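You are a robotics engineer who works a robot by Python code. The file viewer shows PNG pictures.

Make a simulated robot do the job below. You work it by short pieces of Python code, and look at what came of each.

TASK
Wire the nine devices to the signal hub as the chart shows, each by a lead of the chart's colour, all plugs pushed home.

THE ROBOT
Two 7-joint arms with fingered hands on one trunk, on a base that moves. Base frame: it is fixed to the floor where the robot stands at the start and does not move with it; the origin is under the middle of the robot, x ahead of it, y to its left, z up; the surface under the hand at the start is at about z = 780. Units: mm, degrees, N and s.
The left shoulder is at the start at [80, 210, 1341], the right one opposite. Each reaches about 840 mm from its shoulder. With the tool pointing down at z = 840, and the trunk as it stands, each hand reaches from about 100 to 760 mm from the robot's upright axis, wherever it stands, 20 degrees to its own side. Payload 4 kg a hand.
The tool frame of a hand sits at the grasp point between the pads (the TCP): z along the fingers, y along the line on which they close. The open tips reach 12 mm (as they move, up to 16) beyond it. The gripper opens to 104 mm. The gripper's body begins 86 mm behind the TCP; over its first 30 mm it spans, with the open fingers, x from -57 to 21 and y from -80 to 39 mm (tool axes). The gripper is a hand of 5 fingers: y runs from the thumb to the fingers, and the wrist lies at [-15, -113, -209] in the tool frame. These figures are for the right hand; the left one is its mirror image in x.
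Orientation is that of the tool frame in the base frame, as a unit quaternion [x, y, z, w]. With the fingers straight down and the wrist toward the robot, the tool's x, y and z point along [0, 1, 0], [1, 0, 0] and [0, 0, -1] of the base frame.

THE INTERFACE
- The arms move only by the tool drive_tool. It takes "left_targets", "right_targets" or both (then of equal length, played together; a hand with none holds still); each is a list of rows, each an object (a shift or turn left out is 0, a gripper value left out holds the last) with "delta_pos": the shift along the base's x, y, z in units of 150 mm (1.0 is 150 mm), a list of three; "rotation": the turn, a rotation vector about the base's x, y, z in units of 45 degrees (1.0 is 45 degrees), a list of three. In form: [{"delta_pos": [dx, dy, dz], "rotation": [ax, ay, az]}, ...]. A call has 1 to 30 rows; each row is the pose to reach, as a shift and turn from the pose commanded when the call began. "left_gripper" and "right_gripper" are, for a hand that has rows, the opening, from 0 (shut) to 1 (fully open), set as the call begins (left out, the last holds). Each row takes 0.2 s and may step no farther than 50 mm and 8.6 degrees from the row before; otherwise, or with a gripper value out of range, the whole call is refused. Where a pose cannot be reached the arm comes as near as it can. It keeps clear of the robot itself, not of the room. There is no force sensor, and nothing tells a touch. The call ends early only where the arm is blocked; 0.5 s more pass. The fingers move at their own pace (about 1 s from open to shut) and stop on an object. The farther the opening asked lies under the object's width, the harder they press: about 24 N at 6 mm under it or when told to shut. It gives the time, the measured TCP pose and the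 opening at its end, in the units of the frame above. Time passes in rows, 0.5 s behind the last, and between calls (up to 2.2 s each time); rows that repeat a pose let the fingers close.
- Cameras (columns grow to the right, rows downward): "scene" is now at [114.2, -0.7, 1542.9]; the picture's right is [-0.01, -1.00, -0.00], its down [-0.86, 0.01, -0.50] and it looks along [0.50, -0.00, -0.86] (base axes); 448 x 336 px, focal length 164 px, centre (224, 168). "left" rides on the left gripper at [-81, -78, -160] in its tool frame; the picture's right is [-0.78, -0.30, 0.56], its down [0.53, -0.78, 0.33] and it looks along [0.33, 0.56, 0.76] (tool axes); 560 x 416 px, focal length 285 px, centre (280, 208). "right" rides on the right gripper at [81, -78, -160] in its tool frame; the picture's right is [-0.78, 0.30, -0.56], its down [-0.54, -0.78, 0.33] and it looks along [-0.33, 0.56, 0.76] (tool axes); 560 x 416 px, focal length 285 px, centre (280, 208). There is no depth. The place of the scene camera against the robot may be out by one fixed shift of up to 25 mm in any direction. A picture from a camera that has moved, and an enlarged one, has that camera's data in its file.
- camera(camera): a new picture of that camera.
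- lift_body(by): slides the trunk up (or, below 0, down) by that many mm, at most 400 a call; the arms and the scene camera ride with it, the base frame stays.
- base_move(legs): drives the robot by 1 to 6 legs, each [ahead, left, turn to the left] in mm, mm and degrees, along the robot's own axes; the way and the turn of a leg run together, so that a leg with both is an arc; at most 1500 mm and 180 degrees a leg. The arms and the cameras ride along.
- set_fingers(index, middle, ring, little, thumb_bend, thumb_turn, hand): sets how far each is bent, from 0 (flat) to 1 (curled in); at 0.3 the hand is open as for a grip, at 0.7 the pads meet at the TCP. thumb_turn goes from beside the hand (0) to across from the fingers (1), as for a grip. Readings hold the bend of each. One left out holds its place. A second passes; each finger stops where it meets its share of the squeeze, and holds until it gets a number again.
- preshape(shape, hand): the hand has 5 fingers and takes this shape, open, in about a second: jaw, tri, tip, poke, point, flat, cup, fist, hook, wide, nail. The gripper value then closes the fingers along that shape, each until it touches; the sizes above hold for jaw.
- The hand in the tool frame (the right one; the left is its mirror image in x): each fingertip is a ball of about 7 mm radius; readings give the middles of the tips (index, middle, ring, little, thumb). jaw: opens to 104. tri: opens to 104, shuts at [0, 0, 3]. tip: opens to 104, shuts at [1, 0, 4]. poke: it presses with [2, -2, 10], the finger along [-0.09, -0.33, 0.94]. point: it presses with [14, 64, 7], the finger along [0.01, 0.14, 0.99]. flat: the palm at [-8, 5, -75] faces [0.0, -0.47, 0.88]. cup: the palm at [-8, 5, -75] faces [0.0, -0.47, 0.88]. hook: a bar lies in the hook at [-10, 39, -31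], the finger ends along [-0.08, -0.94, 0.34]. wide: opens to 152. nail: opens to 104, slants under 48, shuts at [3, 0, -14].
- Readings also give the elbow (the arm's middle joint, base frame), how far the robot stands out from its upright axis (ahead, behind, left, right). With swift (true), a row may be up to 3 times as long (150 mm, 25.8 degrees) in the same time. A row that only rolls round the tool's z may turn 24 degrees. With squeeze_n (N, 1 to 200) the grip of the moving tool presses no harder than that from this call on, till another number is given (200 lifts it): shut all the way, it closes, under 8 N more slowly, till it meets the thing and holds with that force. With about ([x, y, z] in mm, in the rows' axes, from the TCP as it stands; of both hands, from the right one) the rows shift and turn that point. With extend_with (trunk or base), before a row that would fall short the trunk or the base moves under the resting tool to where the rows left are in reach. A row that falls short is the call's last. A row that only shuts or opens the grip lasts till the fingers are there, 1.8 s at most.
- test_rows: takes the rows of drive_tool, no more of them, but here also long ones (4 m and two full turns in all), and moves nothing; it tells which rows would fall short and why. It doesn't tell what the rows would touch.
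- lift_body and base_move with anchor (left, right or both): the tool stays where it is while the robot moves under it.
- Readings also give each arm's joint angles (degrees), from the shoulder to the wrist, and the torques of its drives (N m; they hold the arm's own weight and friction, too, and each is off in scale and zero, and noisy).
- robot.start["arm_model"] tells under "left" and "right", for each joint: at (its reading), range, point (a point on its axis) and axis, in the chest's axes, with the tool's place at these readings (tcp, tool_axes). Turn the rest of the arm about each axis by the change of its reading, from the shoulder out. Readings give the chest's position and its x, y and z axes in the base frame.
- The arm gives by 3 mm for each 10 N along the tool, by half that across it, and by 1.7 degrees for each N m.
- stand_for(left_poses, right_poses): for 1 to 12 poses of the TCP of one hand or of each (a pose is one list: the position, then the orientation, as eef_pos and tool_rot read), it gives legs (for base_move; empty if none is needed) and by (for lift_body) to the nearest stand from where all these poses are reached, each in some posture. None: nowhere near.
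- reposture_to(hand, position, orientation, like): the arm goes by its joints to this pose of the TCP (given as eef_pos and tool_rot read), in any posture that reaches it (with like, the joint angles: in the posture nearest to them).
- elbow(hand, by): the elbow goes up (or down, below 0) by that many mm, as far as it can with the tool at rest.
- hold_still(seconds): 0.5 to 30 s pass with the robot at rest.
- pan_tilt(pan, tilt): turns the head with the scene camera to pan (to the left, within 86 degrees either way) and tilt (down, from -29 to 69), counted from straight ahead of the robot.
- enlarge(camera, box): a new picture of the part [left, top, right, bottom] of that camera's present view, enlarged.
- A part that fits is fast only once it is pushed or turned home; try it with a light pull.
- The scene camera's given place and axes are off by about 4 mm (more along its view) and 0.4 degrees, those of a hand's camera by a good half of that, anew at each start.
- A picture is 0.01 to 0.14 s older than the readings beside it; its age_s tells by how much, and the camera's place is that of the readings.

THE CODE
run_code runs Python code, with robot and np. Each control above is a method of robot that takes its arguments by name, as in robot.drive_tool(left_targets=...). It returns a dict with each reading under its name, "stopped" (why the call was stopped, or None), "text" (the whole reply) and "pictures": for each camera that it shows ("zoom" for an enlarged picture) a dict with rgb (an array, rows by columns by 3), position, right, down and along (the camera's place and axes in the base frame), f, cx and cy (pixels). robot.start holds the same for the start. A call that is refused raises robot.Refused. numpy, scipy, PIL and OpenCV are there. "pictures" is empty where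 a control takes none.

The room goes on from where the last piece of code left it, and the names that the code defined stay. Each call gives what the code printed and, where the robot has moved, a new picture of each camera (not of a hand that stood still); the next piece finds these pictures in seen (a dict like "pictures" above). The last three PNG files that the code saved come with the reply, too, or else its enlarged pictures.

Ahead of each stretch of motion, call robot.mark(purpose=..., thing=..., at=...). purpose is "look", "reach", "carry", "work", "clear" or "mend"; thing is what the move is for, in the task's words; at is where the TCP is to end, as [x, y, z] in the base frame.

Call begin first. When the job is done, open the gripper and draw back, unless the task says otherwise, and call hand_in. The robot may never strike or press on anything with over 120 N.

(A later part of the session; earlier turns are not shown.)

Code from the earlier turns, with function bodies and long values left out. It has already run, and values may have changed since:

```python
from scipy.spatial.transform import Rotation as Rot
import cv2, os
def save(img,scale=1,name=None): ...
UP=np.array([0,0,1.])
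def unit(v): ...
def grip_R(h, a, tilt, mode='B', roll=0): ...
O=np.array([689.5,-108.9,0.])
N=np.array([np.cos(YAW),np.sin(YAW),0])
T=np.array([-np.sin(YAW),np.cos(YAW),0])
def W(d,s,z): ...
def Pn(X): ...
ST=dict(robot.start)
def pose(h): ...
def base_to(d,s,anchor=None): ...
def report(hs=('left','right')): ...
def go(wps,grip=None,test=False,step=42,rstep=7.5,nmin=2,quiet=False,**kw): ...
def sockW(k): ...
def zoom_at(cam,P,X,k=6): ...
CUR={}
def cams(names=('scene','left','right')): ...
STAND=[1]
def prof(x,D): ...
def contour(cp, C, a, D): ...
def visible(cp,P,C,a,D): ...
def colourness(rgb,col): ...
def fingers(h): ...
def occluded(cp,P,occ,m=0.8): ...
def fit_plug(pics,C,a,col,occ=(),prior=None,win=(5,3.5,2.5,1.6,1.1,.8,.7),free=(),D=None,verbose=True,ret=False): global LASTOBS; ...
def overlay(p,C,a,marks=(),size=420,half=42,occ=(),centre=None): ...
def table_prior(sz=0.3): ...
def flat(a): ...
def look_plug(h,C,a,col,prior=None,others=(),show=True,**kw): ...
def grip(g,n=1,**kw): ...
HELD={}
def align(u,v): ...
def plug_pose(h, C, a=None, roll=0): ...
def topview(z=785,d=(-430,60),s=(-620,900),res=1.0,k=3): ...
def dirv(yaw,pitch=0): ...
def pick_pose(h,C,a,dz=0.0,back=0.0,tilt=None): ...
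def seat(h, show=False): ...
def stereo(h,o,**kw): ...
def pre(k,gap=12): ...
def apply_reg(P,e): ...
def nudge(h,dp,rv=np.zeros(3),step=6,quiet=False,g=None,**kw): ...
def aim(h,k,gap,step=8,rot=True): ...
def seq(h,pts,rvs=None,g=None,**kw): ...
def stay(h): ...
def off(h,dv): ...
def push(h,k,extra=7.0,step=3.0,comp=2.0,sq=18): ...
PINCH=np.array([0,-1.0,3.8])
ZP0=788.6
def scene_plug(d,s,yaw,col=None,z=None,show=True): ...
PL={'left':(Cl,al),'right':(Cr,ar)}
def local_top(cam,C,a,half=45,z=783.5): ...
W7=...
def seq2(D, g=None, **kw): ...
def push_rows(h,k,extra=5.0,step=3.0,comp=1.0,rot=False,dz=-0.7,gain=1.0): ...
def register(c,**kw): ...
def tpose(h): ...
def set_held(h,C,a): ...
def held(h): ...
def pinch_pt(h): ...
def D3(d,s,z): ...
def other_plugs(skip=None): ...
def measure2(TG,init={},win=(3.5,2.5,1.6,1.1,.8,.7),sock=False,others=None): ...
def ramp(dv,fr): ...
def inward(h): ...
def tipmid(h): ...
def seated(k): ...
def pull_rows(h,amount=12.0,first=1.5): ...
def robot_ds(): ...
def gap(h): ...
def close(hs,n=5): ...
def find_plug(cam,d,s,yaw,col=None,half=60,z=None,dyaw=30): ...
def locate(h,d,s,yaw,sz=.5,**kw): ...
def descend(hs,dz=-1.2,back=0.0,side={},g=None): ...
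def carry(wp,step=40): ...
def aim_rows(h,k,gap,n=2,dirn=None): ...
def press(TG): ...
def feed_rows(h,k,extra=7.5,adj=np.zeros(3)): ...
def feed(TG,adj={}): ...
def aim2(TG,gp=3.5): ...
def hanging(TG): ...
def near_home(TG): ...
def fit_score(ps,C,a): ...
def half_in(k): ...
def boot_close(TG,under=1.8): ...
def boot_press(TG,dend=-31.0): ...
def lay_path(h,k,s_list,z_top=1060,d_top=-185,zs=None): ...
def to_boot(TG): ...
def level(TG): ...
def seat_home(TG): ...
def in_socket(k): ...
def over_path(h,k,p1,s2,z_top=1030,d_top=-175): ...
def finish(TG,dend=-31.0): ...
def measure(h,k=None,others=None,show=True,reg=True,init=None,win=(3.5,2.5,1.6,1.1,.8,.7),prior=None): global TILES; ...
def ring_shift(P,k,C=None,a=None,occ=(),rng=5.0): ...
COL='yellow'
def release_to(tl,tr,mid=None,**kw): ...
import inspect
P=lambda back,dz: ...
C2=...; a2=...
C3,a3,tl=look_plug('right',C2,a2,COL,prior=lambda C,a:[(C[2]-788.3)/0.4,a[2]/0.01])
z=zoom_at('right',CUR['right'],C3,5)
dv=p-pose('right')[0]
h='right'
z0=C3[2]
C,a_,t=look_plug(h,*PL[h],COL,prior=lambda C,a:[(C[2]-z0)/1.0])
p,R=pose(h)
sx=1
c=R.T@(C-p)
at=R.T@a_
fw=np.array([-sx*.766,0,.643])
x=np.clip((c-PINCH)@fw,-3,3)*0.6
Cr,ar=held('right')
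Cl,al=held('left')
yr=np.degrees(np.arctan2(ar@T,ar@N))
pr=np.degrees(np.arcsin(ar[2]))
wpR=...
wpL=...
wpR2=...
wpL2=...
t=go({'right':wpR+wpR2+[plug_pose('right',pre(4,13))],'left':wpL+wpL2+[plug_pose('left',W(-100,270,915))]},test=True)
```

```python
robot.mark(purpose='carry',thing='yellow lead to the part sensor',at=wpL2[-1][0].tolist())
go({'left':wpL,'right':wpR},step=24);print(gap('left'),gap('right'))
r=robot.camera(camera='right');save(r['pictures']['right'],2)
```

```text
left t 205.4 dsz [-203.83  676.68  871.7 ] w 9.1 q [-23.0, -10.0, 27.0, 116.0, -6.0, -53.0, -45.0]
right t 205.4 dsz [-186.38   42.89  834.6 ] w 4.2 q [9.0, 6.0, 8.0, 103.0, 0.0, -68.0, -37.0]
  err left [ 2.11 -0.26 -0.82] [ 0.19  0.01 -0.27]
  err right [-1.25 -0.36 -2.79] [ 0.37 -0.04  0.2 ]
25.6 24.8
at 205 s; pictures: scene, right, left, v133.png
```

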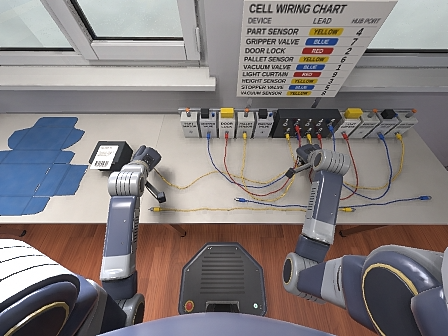

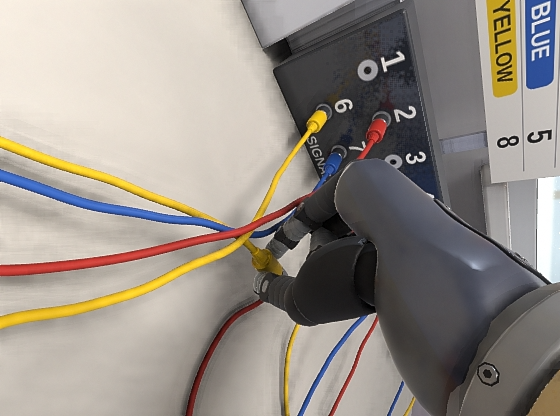

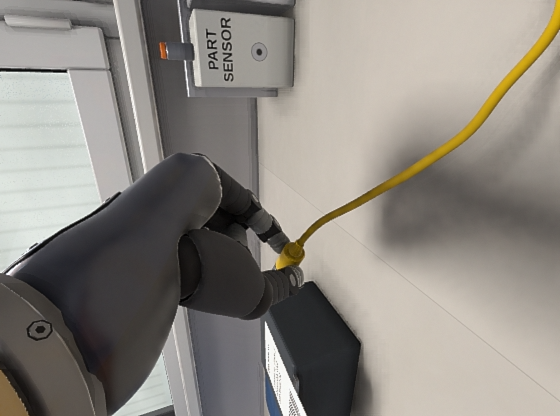

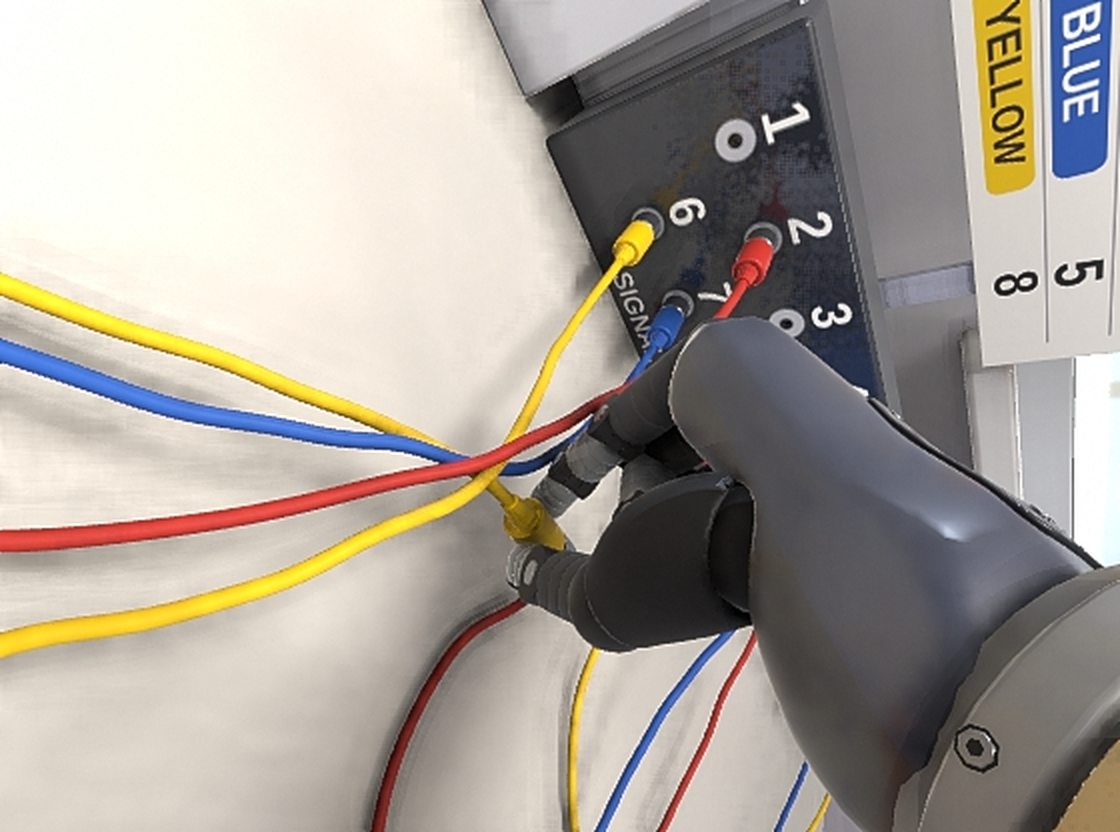

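```python
wpR2=[plug_pose('right',W(-178,-5,848),dirv(-58,0)),plug_pose('right',W(-148,-35,882),dirv(-24,11)),plug_pose('right',W(-115,-30,902),dirv(8,8))]
r=carry({'left':wpL2,'right':wpR2},step=34)
TG={'left':'part'}
measure2(TG,win=W7)
```

```text
14 rows: every row is in reach
left fingertips at the last pose, as now bent (base frame): [[720.0, 412.0, 827.0], [693.0, 433.0, 881.0], [703.0, 434.0, 896.0], [709.0, 434.0, 908.0], [723.0, 436.0, 828.0]]
right fingertips at the last pose, as now bent (base frame): [[573.0, -108.0, 903.0], [533.0, -118.0, 953.0], [539.0, -123.0, 969.0], [543.0, -124.0, 981.0], [570.0, -133.0, 904.0]]
left t 209.2 dsz [-49.06 532.96 829.3 ] w 11.1 q [-13.0, 32.0, 33.0, 69.0, 31.0, -78.0, -123.0]
right t 209.2 dsz [-116.68  -28.92  906.4 ] w 4.6 q [37.0, 39.0, 12.0, 65.0, 51.0, -103.0, -143.0]
  err left [-1.43  1.1  -1.57] [-0.25  0.17  0.38]
  err right [ 0.33  0.52 -0.11] [ 0.07  0.01 -0.  ]
gaps 25.2 23.2
  left part ring [ 0.   -0.25] 0.83 score 81/[39, 53] yaw 1.3 pitch 1.1 in tool [-0.67  1.52  4.58] TIP [-14.86  -0.54   0.2 ] body [-46.85  -1.29  -0.39] pinch [-46.82   1.24   0.62]
at 210 s; pictures: scene, right, left, v134.png
```

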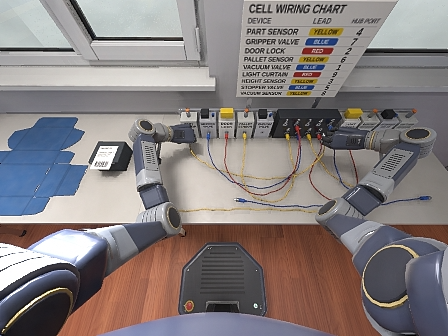

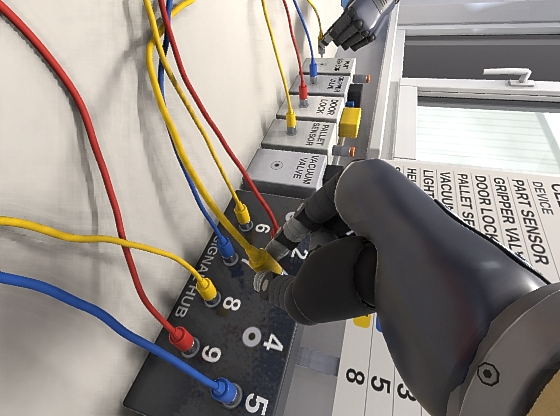

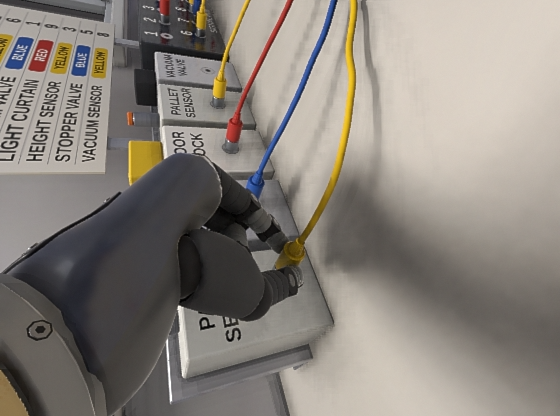

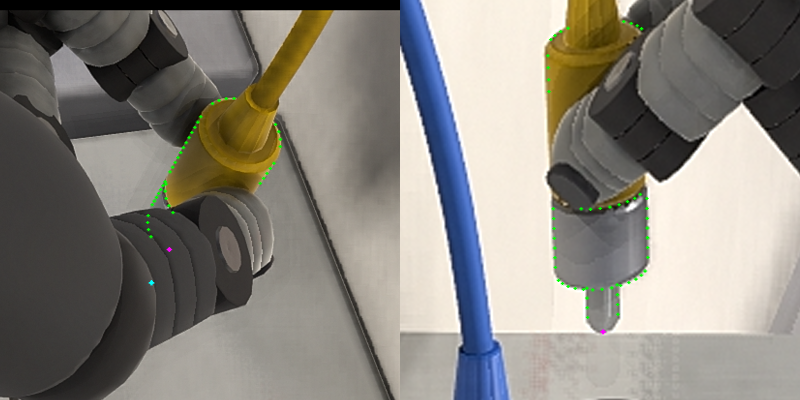

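```python
robot.mark(purpose='work',thing='yellow plug into the part sensor',at=(sockW('part')-N*27).tolist())
ok=aim2(TG);print(ok)
if ok: ok=feed(TG);print('fed',ok)
print(gap('left'),gap('right'))
```

```text
left t 210.9 asked [11.46  1.34  0.43] moved [12.06  1.82  3.2 ] tq [-0.79, 9.42, -1.47, 7.99, 0.59, 0.04, 0.3] [-1.0, 14.5, 3.8] [-0.3, -10.7, 3.1]
  left part ring [ 0.89 -0.2 ] 0.81 score 84/[38, 54] yaw 2.6 pitch 3.1 in tool [-2.7   2.32  6.13] TIP [-3.29  1.93  1.35] body [-35.2    0.46  -0.38] pinch [-34.37   3.76   3.1 ]
True
left t 213.9 asked [16.28  0.24 -0.37] moved [15.62 -0.98 -0.9 ] tq [-0.25, 9.61, -0.99, 8.12, 0.51, 0.1, 0.22] [-2.7, 8.2, 3.9] [-0.9, -5.3, 1.6]
  left part ring [ 0.18 -0.09] 0.59 score 38/[38, 9] yaw -19.7 pitch -20.4 in tool [-17.35  -0.72   0.13] TIP [ -7.22  -7.98 -16.22] body [-35.47   2.13  -5.08] pinch [-19.31   2.14   2.24]
fed False
13.5 22.0
at 214 s; pictures: scene, left, v135.png, v136.png
```

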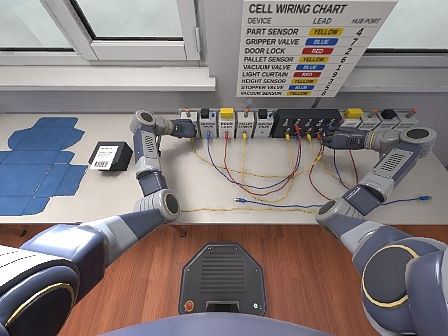

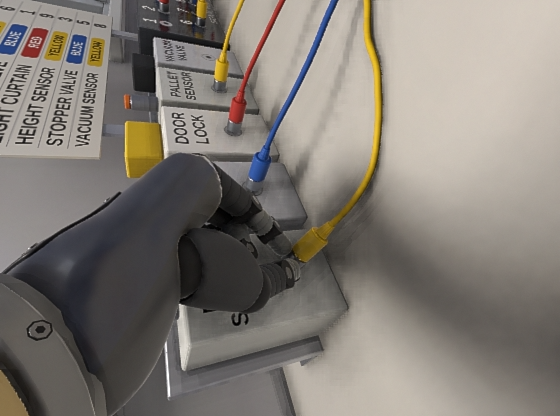

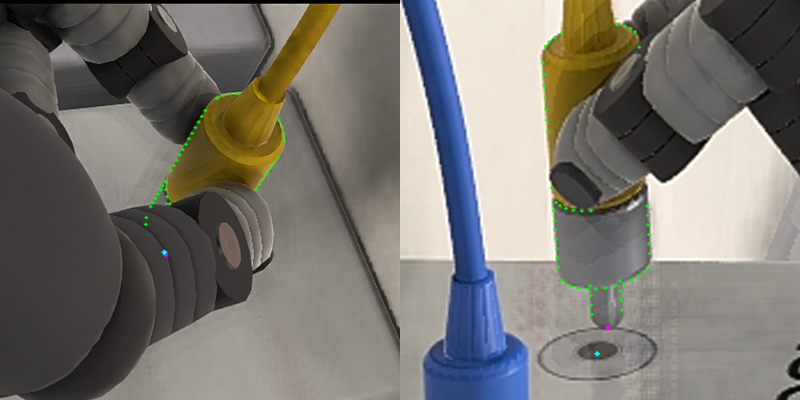

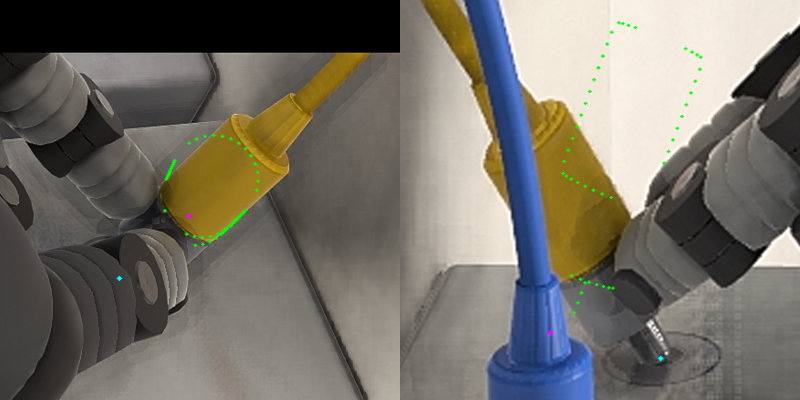

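```python
a0=dirv(0,28)
measure2(TG,init={'left':(sockW('part')+N*2-a0*32,a0)},win=W7)
cams(['right']);Cr,ar=held('right');z=zoom_at('right',CUR['right'],Cr,4);save(z,1.5)
print(ST['right_fingertips'])
```

```text
  left part ring [-0.05 -0.01] 0.64 score 72/[40, 46] yaw 9.0 pitch 28.4 in tool [-16.06   6.01  13.28] TIP [ 0.97 -0.31  0.23] body [-26.82  -4.71 -15.02] pinch [-19.38   2.18   2.13]
[[0.5, 11.2, 5.2], [-8.9, -1.7, -56.2], [-25.0, -5.5, -63.9], [-36.5, -6.4, -69.4], [-1.3, -10.8, 3.1]]
at 214 s; pictures: v137.png, v138.png
```

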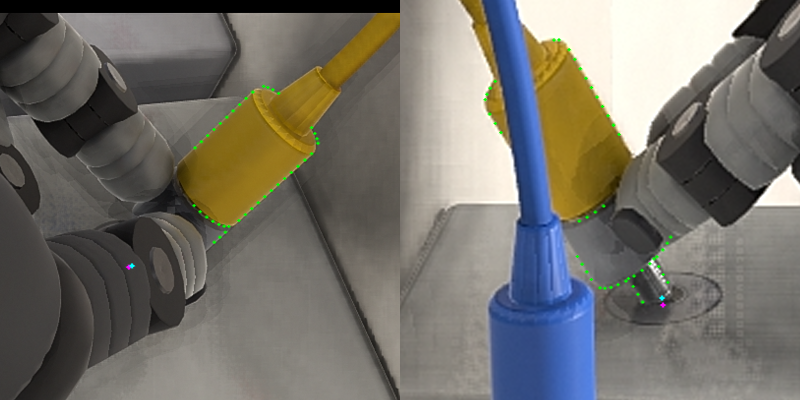

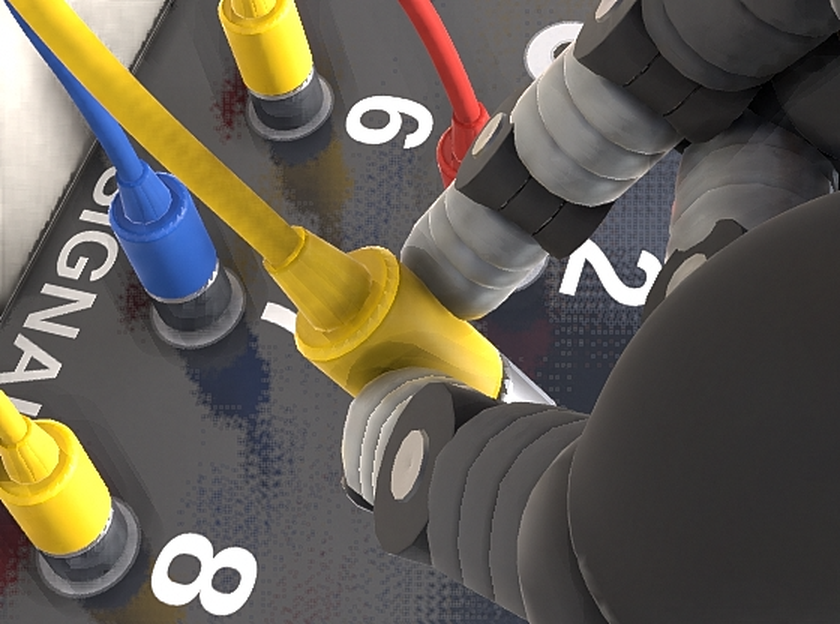

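```python
LH=held('left');print(ST['t'],gap('right'))
for c in ['right','scene']: register(c,verbose=False)
oldR=HELD['right']
C,a=measure('right',None,others=['scene'],reg=False,win=W7)
p,R=pose('right');F=np.array(ST['right_fingertips']);mid=p+R@((F[0]+F[4])/2)
e=mid-C;u=unit(UP-a*a[2]);print('finger mid rel. plug: along',e@a,'up',e@u,'left',e@np.cross(u,a),oldR,HELD['right'])
Cl,al=LH
for tl in (46,52,56):
    R=grip_R('left',dirv(6),tl);p=Cl-al*2-UP*1.0-R@PINCH
    t=go({'left':[(p,R)]},test=True)
```

```text
213.9 22.0
  right None score 52/[34, 34] yaw 2.5 pitch 28.0 in tool [ 0.56 -0.74  7.98] 
finger mid rel. plug: along -0.4233417979050623 up 4.186368996959384 left 0.32237735349163077 (array([ 1.92, -0.7 ,  4.53]), array([-0.77,  0.1 ,  0.62])) (array([ 0.56, -0.74,  7.98]), array([-0.95,  0.01,  0.32]))
2 rows: every row is in reach
left fingertips at the last pose, as now bent (base frame): [[739.0, 405.0, 808.0], [710.0, 423.0, 850.0], [714.0, 426.0, 868.0], [718.0, 426.0, 880.0], [739.0, 423.0, 809.0]]
3 rows: every row is in reach
left fingertips at the last pose, as now bent (base frame): [[739.0, 405.0, 808.0], [705.0, 423.0, 847.0], [708.0, 426.0, 865.0], [710.0, 427.0, 877.0], [739.0, 423.0, 809.0]]
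3 rows: every row is in reach
left fingertips at the last pose, as now bent (base frame): [[739.0, 405.0, 808.0], [703.0, 423.0, 844.0], [705.0, 426.0, 863.0], [706.0, 427.0, 875.0], [739.0, 423.0, 809.0]]
at 214 s; pictures: scene, v139.png
```

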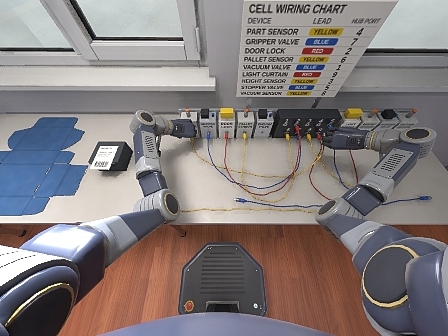

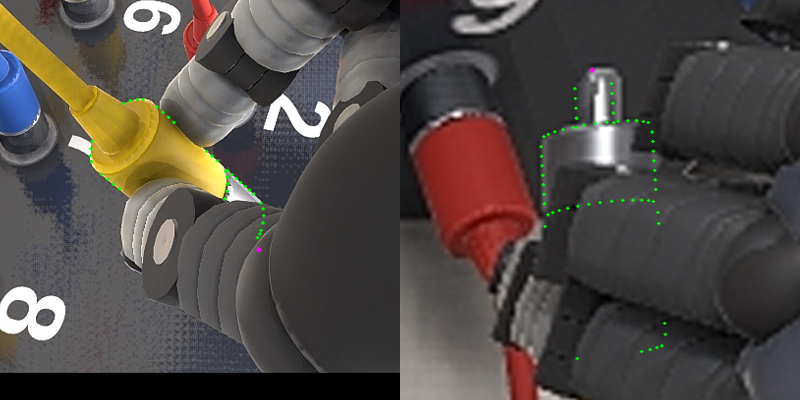

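```python
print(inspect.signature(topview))
try:
    save(topview(d=(-420,20),s=(-300,400),res=0.6))
except Exception as e: print(e);save(topview())
```

```text
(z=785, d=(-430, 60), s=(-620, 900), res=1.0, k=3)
at 214 s; pictures: v140.png
```

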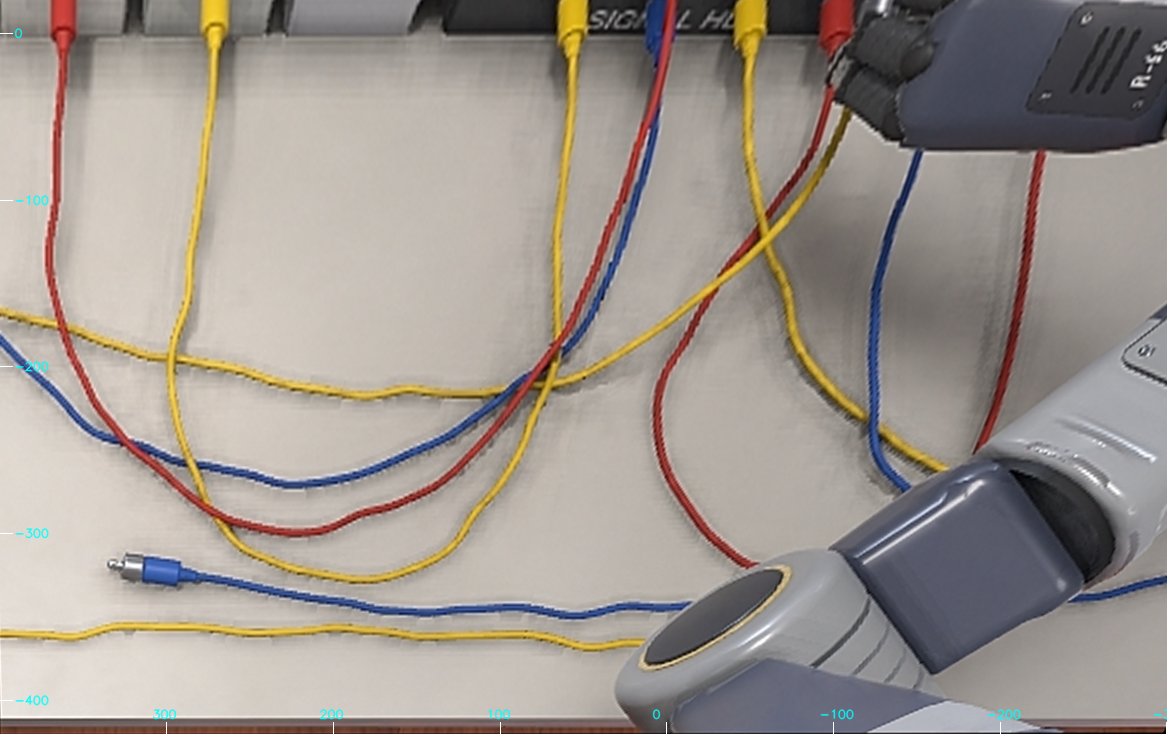

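```python
wp=[plug_pose('right',W(-160,-45,872),dirv(-32,18)),plug_pose('right',W(-238,-62,822),dirv(-74,9)),plug_pose('right',W(-260,-68,798),dirv(-85,6)),plug_pose('right',W(-262,-68,790),dirv(-86,5))]
robot.mark(purpose='mend',thing='yellow lead: lay the slipping right plug down',at=wp[-1][0].tolist())
r=carry({'right':wp},step=36)
r=robot.camera(camera='right');save(r['pictures']['right'],2)
```

```text
13 rows: every row is in reach
right fingertips at the last pose, as now bent (base frame): [[431.0, -136.0, 793.0], [420.0, -119.0, 853.0], [415.0, -130.0, 867.0], [414.0, -139.0, 876.0], [409.0, -135.0, 796.0]]
right t 217.4 dsz [-262.29  -63.94  798.4 ] w 4.6 q [23.0, -1.0, 16.0, 102.0, 12.0, -59.0, -53.0]
  err right [-0.87  1.32  0.88] [-0.31 -0.05 -0.2 ]
gaps 11.600000000000001 22.9
at 217 s; pictures: scene, right, left, v141.png
```

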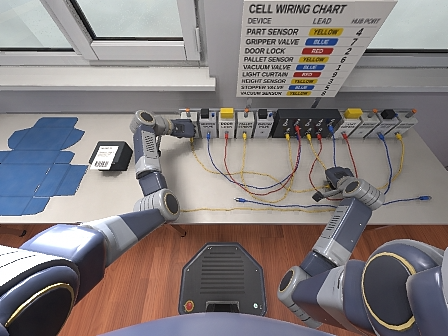

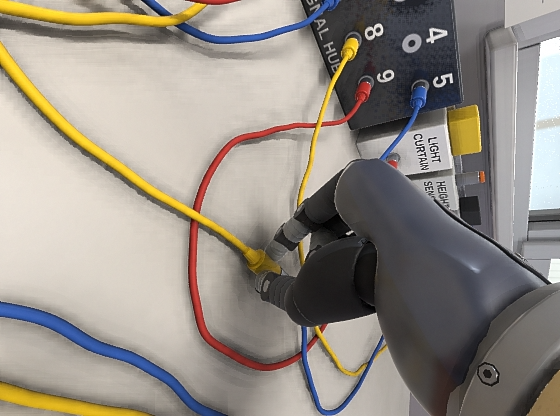

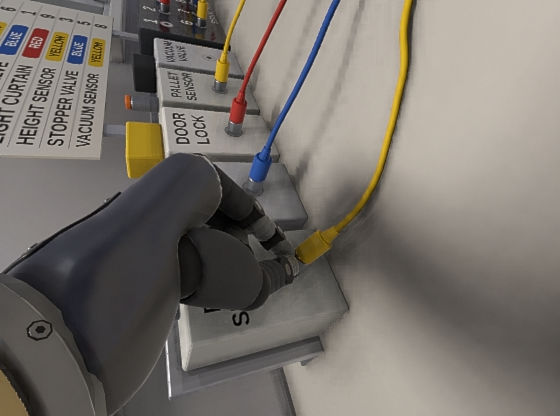

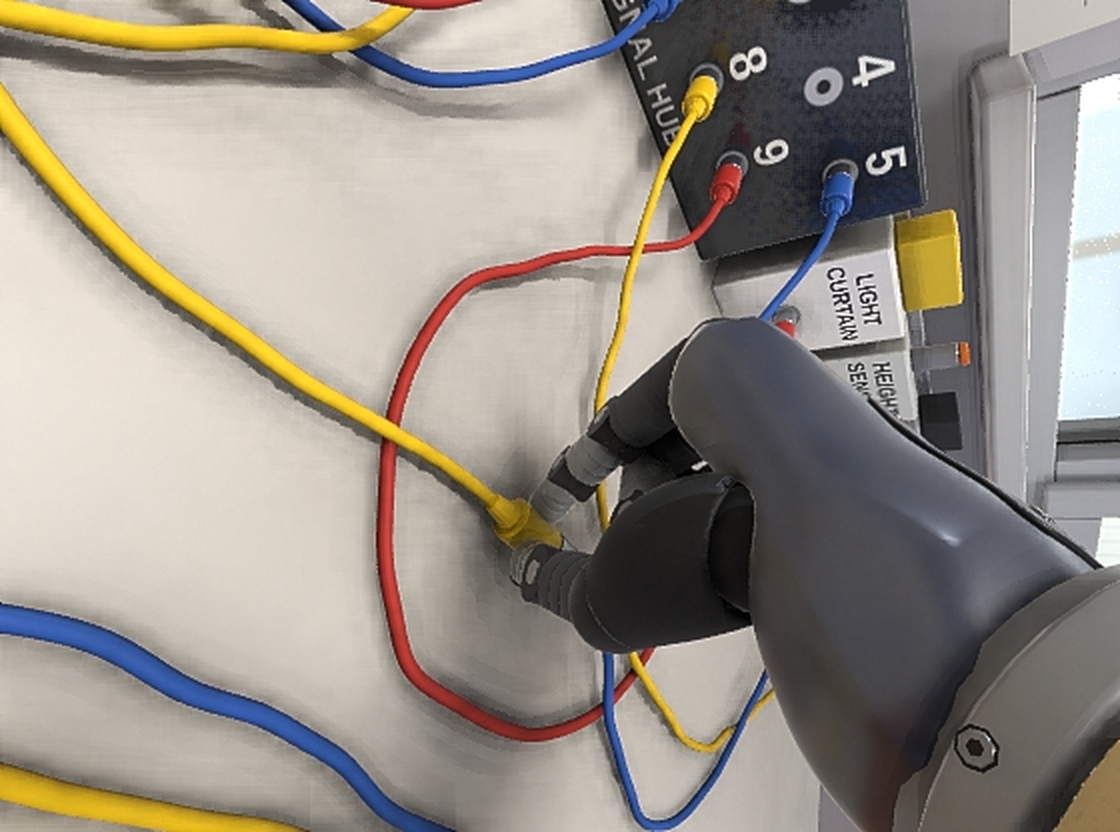

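```python
LASTR=held('right')
R=grip_R('right',dirv(-2),40);obs=(W(-175,-25,890),R)
robot.mark(purpose='look',thing='yellow plug at the part sensor',at=obs[0].tolist())
wp={'right':[off('right',UP*0.3),off('right',UP*1),off('right',UP*30),(W(-225,-50,868),grip_R('right',dirv(-45),33)),obs]}
t=go(wp,test=True)
if 'every row' in t['text']:
    grip({'right':0.25},n=1)
    go({'right':wp['right'][2:]})
    a0=dirv(9,33)
    measure2(TG,init={'left':(sockW('part')+N*1-a0*32,a0)},win=W7)
```

```text
13 rows: every row is in reach
right fingertips at the last pose, as now bent (base frame): [[517.0, -98.0, 885.0], [483.0, -105.0, 939.0], [490.0, -110.0, 955.0], [496.0, -111.0, 967.0], [513.0, -121.0, 888.0]]
right t 219.1 dsz [-262.23  -64.33  797.6 ] w 23.1 q [23.0, -1.0, 16.0, 102.0, 12.0, -59.0, -54.0]
right t 222.2 dsz [-175.21  -26.42  890.3 ] w 23.1 q [37.0, 31.0, 17.0, 77.0, 46.0, -109.0, -137.0]
  err right [-0.21 -1.42  0.3 ] [0.01 0.18 0.19]
  left part ring [ 0.32 -0.48] 0.71 score 82/[48, 49] yaw 4.4 pitch 30.8 in tool [-16.84   3.68  15.12] TIP [ 0.67 -0.16 -0.09] body [-26.74  -2.28 -16.46] pinch [-19.81   2.32   2.63]
at 222 s; pictures: scene, right, v142.png
```

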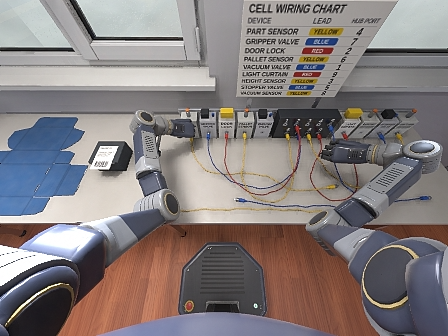

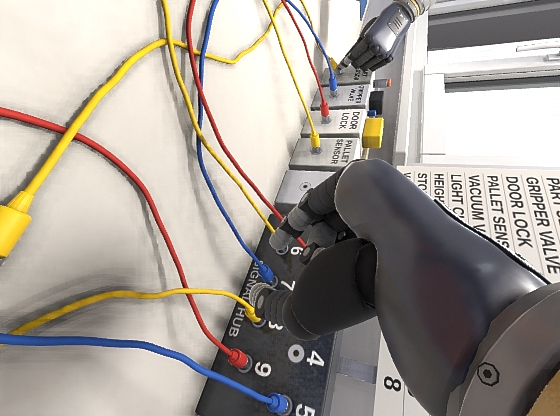

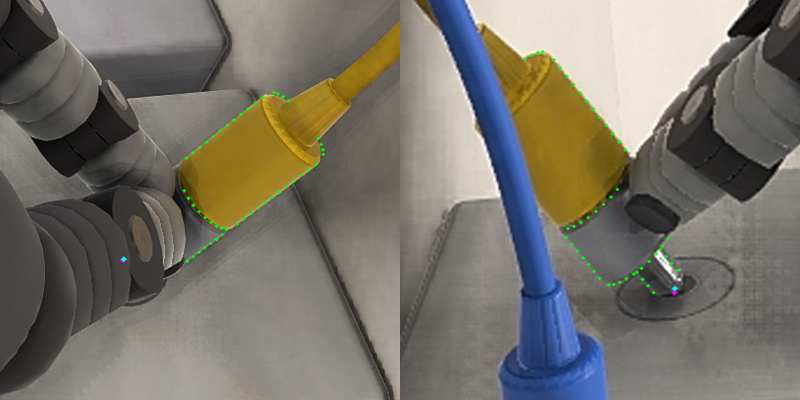

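```python
h='left';k='part';C,a=held(h);HANG=(C,a);u=unit(UP-a*a[2])
Rn=grip_R(h,dirv(3),52);tgt=C-a*2-u*1.0
p,R=pose(h);rv=Rot.from_matrix(Rn@R.T).as_rotvec();print(np.degrees(rv))
dv=tgt-Rn@PINCH-p
robot.mark(purpose='mend',thing='yellow plug at the part sensor: grip it anew',at=(p+dv).tolist())
seq2({h:([-N*3+UP*1,-N*9-UP*1,dv*.7-N*3,dv],[rv*.1,rv*.45,rv*.8,rv])},g=0.24,squeeze_n=10)
measure2(TG,init={h:HANG},win=W7)
C,a=held(h);u=unit(UP-a*a[2]);e=pinch_pt(h)-C;print('along',e@a,'up',e@u,'left',e@np.cross(u,a))
```

```text
[ -2.   -15.51   3.83]
left t 223.5 asked [ -9.09  -4.88 -22.05] moved [ -8.33  -5.81 -23.6 ] tq [-0.76, 8.24, -0.85, 8.99, 0.61, 0.12, 0.25] [-0.5, 18.4, 3.6] [-0.3, -20.4, 2.6]
  left part ring [-0.02  0.14] 0.82 score 71/[61, 31] yaw 1.1 pitch 23.3 in tool [ 3.86 -2.98 -0.67] TIP [ 0.63 -1.14 -0.93] body [-28.74  -1.71 -13.61] pinch [-27.49  -3.65 -19.4 ]
along -1.1794850516173043 up -5.79324493124252 left -1.9663360954631586
at 223 s; pictures: scene, left, v143.png
```

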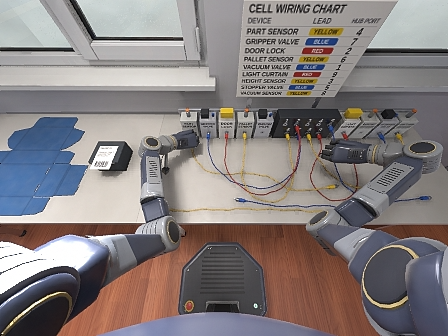

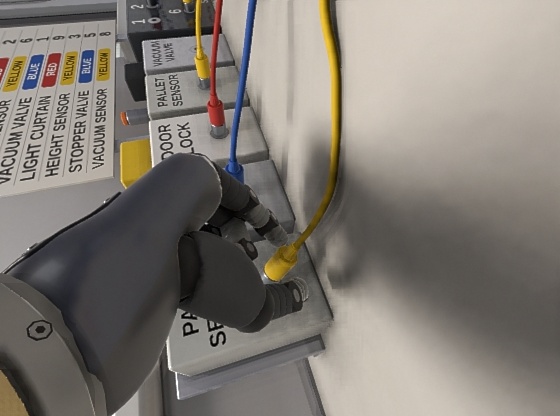

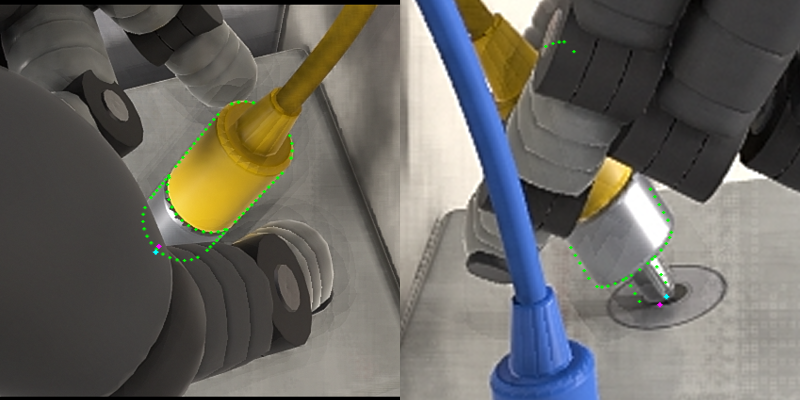

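```python
C,a=held(h);u=unit(UP-a*a[2]);tgt=C-a*1.5-u*1.6;dv=tgt-pinch_pt(h)
seq2({h:([dv,dv,dv,dv],None)},g=0,squeeze_n=10)
measure2(TG,init={h:(C,a)},win=W7)
def finger_rel(h):
    C,a=held(h);p,R=pose(h);F=np.array(ST[h+'_fingertips']);mid=p+R@((F[0]+F[4])/2);e=mid-C;u=unit(UP-a*a[2])
    print(h,'finger mid: along %.1f up %.1f left %.1f gap %.1f in-hand tilt %.1f'%(e@a,e@u,e@np.cross(u,a),gap(h),np.degrees(np.arcsin(HELD[h][1][2]))))
finger_rel(h)
```

```text
left t 224.8 asked [-1.99  1.93  3.72] moved [-1.57  3.    3.9 ] tq [-0.68, 8.07, -1.33, 8.31, 0.59, 0.1, 0.24] [-1.2, 11.4, 4.1] [0.3, -13.2, 1.9]
  left part ring [-0.03  0.15] 0.75 score 68/[42, 44] yaw 0.5 pitch 18.4 in tool [ 2.37 -1.16 -0.56] TIP [-0.23  0.16 -1.14] body [-30.59  -0.11 -11.24] pinch [-28.61  -0.19 -15.79]
left finger mid: along -0.6 up -4.7 left -0.4 gap 24.6 in-hand tilt 33.6
at 225 s; pictures: scene, left, v144.png
```

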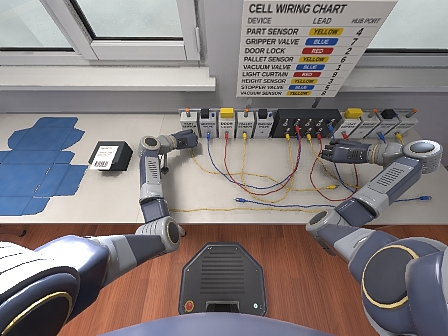

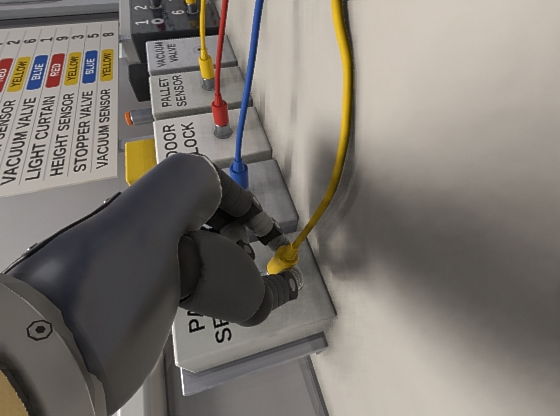

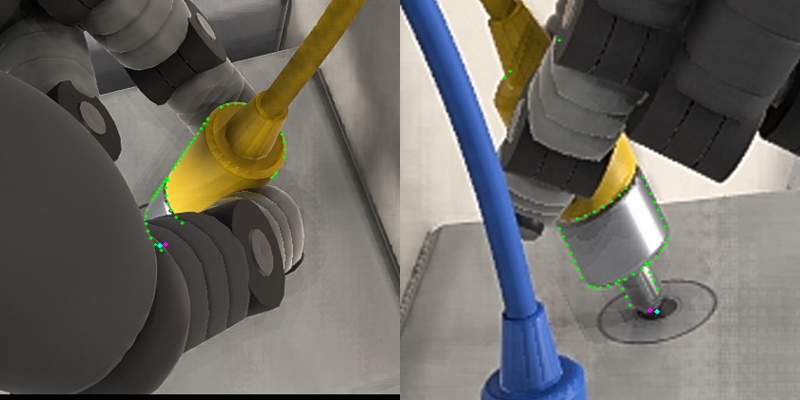

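```python
robot.mark(purpose='work',thing='yellow plug into the part sensor',at=(sockW('part')-N*27).tolist())
ok=aim2(TG,gp=1.5);print(ok);finger_rel(h)
```

```text
left t 226.0 asked [-3.56  0.12 11.66] moved [-4.81  0.39 12.4 ] tq [-0.24, 9.87, -1.6, 8.04, 0.48, -0.01, 0.32] [-1.2, 11.4, 4.1] [0.3, -13.2, 1.9]
  left part ring [-0.2   0.13] 0.82 score 68/[39, 38] yaw 1.9 pitch 1.3 in tool [ 2.93 -1.09 -0.46] TIP [-2.39  1.41  1.05] body [-34.37   0.33   0.34] pinch [-34.46   0.3   -4.83]
True
left finger mid: along -1.0 up -4.3 left -0.4 gap 24.6 in-hand tilt 32.2
at 226 s; pictures: scene, left, v145.png
```

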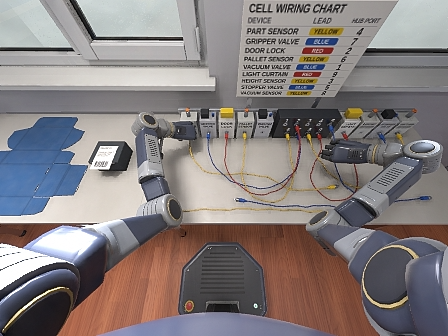

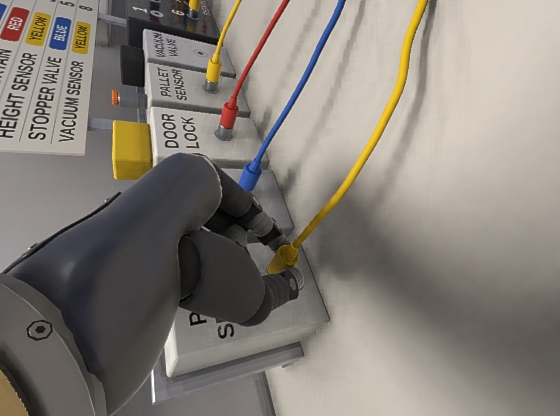

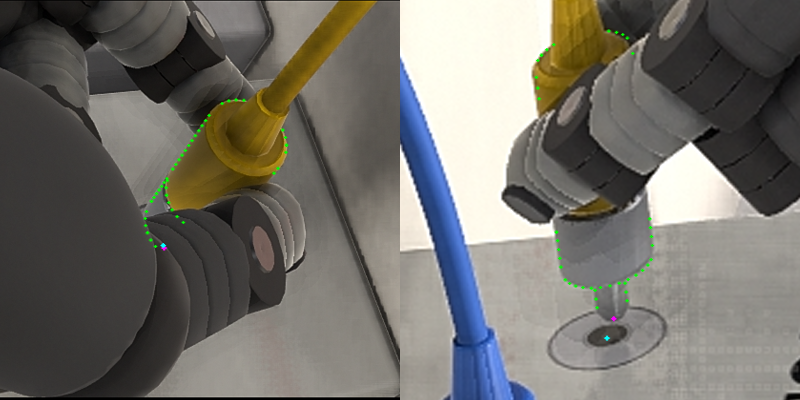

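```python
ok=feed(TG);print('fed',ok);finger_rel(h)
```

```text
left t 227.5 asked [15.39  0.45 -0.88] moved [12.7  -0.41 -2.9 ] tq [0.09, 12.65, -1.4, 10.4, 0.78, 1.9, -0.01] [-1.5, 10.3, 3.7] [-2.3, -12.0, 2.2]
  left part ring [-0.02  0.08] 0.71 score 67/[45, 37] yaw 1.9 pitch 2.4 in tool [-2.03 -0.24 -3.84] TIP [ 4.2  -0.75 -0.45] body [-27.75  -1.83  -1.79] pinch [-21.9   -0.78  -7.06]
fed True
left finger mid: along 3.7 up -6.0 left 1.1 gap 22.3 in-hand tilt 30.8
at 228 s; pictures: scene, left, v146.png
```

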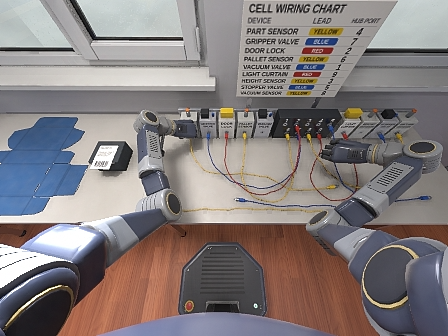

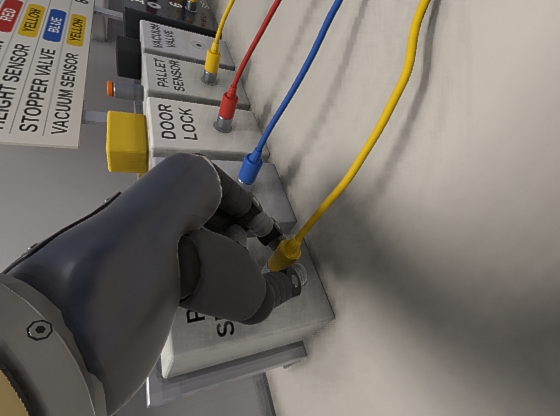

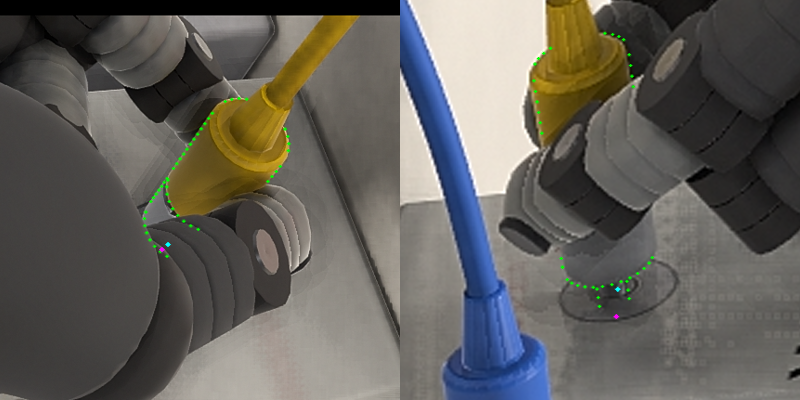

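```python
robot.mark(purpose='work',thing='press the yellow plug home in the part sensor',at=(sockW('part')-N*36).tolist())
ok=seat_home(TG);print('home',ok)
```

```text
left t 228.6 asked [-27.23  -0.76   0.52] moved [-24.31   0.28   0.7 ] tq [-0.49, 9.6, -1.31, 7.29, 0.5, 0.06, 0.24] [-0.1, 16.7, 4.3] [-2.0, -17.2, 2.7]
  left part ring [0.07 0.03] 0.82 score 72/[26, 57] yaw 1.1 pitch -1.8 in tool [18.83  0.56  7.45] TIP [ 3.82 -0.15 -0.16] body [-28.15  -0.76   0.85] pinch [-45.91   0.17  -6.52]
left t 230.1 asked [-1.23 -0.17  5.72] moved [ 0.26 -0.37  6.4 ] tq [-0.27, 9.11, -1.42, 7.28, 0.44, -0.21, 0.26] [-2.3, 5.2, 3.8] [-1.0, -10.7, 3.1]
  left part ring [-0.02 -0.3 ] 0.78 score 64/[9, 65] yaw -1.8 pitch 1.4 in tool [15.02 -2.35 14.31] TIP [ 4.17  0.23 -0.08] body [-27.81   1.21  -0.84] pinch [-46.07  -0.84  -0.47]
left t 231.4 asked [15.07 -1.21  1.48] moved [ 7.38 -2.02 -0.3 ] tq [0.19, 13.43, -1.4, 10.24, 0.83, 3.02, -0.2] [-4.0, 4.8, 4.5] [-2.9, -11.3, 3.4]
  left part ring [ 0.15 -0.04] 0.66 score 56/[9, 61] yaw 0.6 pitch 1.4 in tool [13.07 -2.21 12.79] TIP [ 9.24 -0.13 -0.38] body [-22.75  -0.44  -1.16] pinch [-38.55  -2.24  -0.71]
left t 232.6 asked [-14.05  -0.11   1.28] moved [-5.58  0.78  4.1 ] tq [-0.9, 7.82, -1.38, 7.61, 0.5, -1.0, 0.43] [-1.8, 4.5, 3.8] [0.8, -8.8, 2.1]
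  left part ring [ 0.44 -0.34] 0.76 score 59/[1, 65] yaw -0.0 pitch -0.7 in tool [15.61 -2.44 19.14] TIP [9.51 0.04 0.09] body [-22.49   0.06   0.5 ] pinch [-43.91  -2.3    4.5 ]
home True
at 233 s; pictures: scene, left, v148.png, v149.png, v150.png
```

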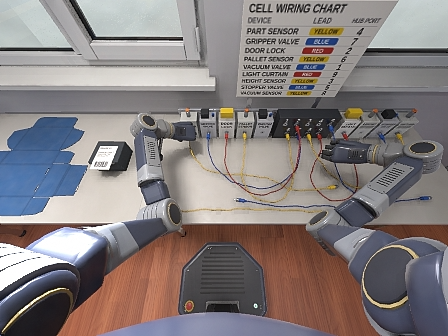

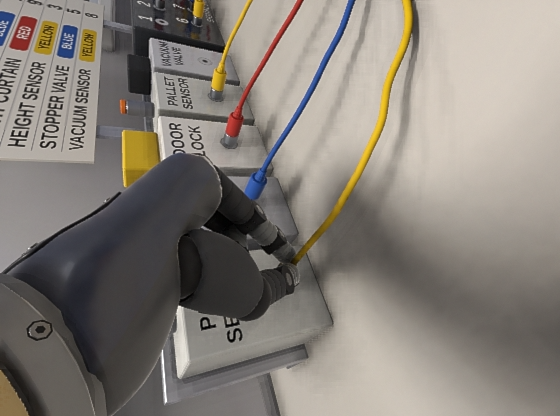

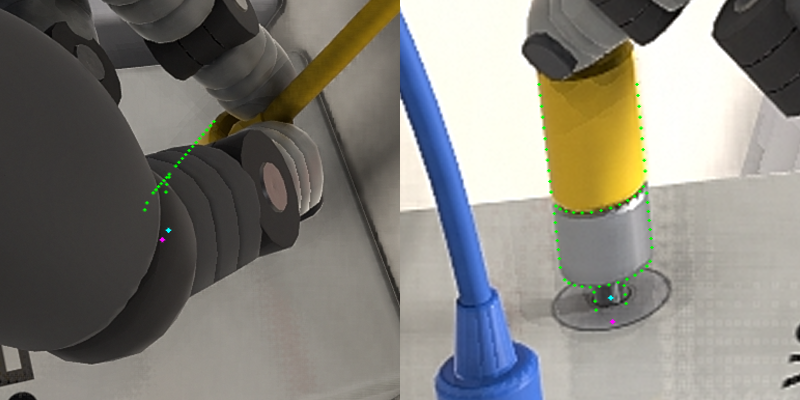

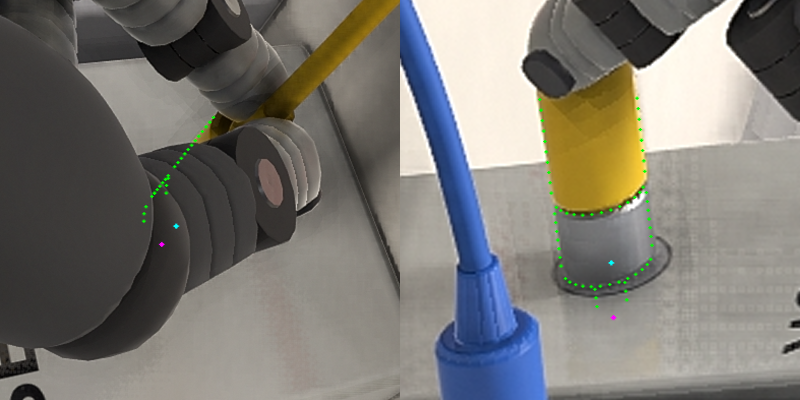

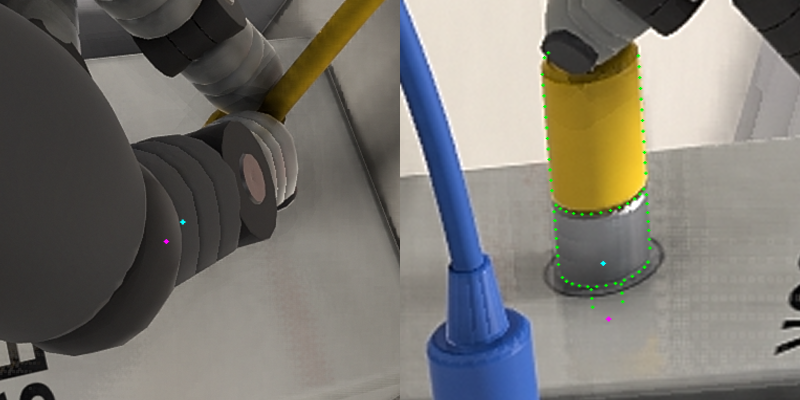

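```python
robot.mark(purpose='reach',thing='yellow lead for the part sensor (right plug)',at=LASTR[0].tolist())
p,R=pick_pose('right',W(-262,-68,ZP0),dirv(-86),dz=62)
Rl=grip_R('left',dirv(2),40)
wp={'left':[off('left',UP*0.5+N*2),off('left',UP*1+N*2),off('left',UP*32-N*16),(W(-105,560,912),Rl)],
    'right':[(W(-185,-28,888),grip_R('right',dirv(-12),40)),(W(-198,-33,884),grip_R('right',dirv(-24),40)),(W(-225,-48,872),grip_R('right',dirv(-50),40)),(p,R)]}
t=go(wp,test=True)
if 'every row' in t['text']:
    go(wp,grip={'left':0.25,'right':0.25})
    base_to(-668,70,anchor='right');STAND[0]+=1
    report()
    tl=locate('right',-262,-68,-86,half=30);save(np.hstack(tl))
```

```text
12 rows: every row is in reach
left fingertips at the last pose, as now bent (base frame): [[668.0, 456.0, 908.0], [637.0, 468.0, 962.0], [645.0, 469.0, 978.0], [651.0, 469.0, 988.0], [671.0, 470.0, 911.0]]
right fingertips at the last pose, as now bent (base frame): [[441.0, -138.0, 850.0], [418.0, -110.0, 896.0], [415.0, -117.0, 912.0], [412.0, -121.0, 924.0], [399.0, -134.0, 852.0]]
left t 236.1 dsz [-108.14  559.95  912.  ] w 27.2 q [-14.0, 26.0, 35.0, 93.0, 33.0, -92.0, -115.0]
right t 236.1 dsz [-263.16  -64.88  853.9 ] w 23.1 q [19.0, -6.0, 11.0, 112.0, -6.0, -54.0, -46.0]
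  err left [-3.14 -0.05  0.  ] [-0.12  0.41 -0.06]
  err right [-1.99  0.62  0.39] [-0.23  0.06 -0.01]
base [-662.34   67.25] -8.7
left t 242.8 dsz [-106.59  246.67  912.  ] w 27.2 q [-14.0, 26.0, 35.0, 93.0, 33.0, -92.0, -115.0]
right t 242.8 dsz [-263.45  -65.63  853.2 ] w 23.1 q [-10.0, 3.0, -36.0, 104.0, -50.0, -94.0, 18.0]
found 0.92 [-266.   -70.   788.6]
fit n [71] rms 0.45 C [-265.41  -72.03  788.57] yaw -80.1 pitch -0.0 sd [0.18 0.55 0.41 0.12 0.15] {}
  in tool [36.97 -2.21 53.39] axis [-0.759, 0.106, 0.643] tips [-0.2 21.5  5.1] [  0.1 -21.3   3.2]
at 243 s; pictures: scene, right, left, v151.png
```

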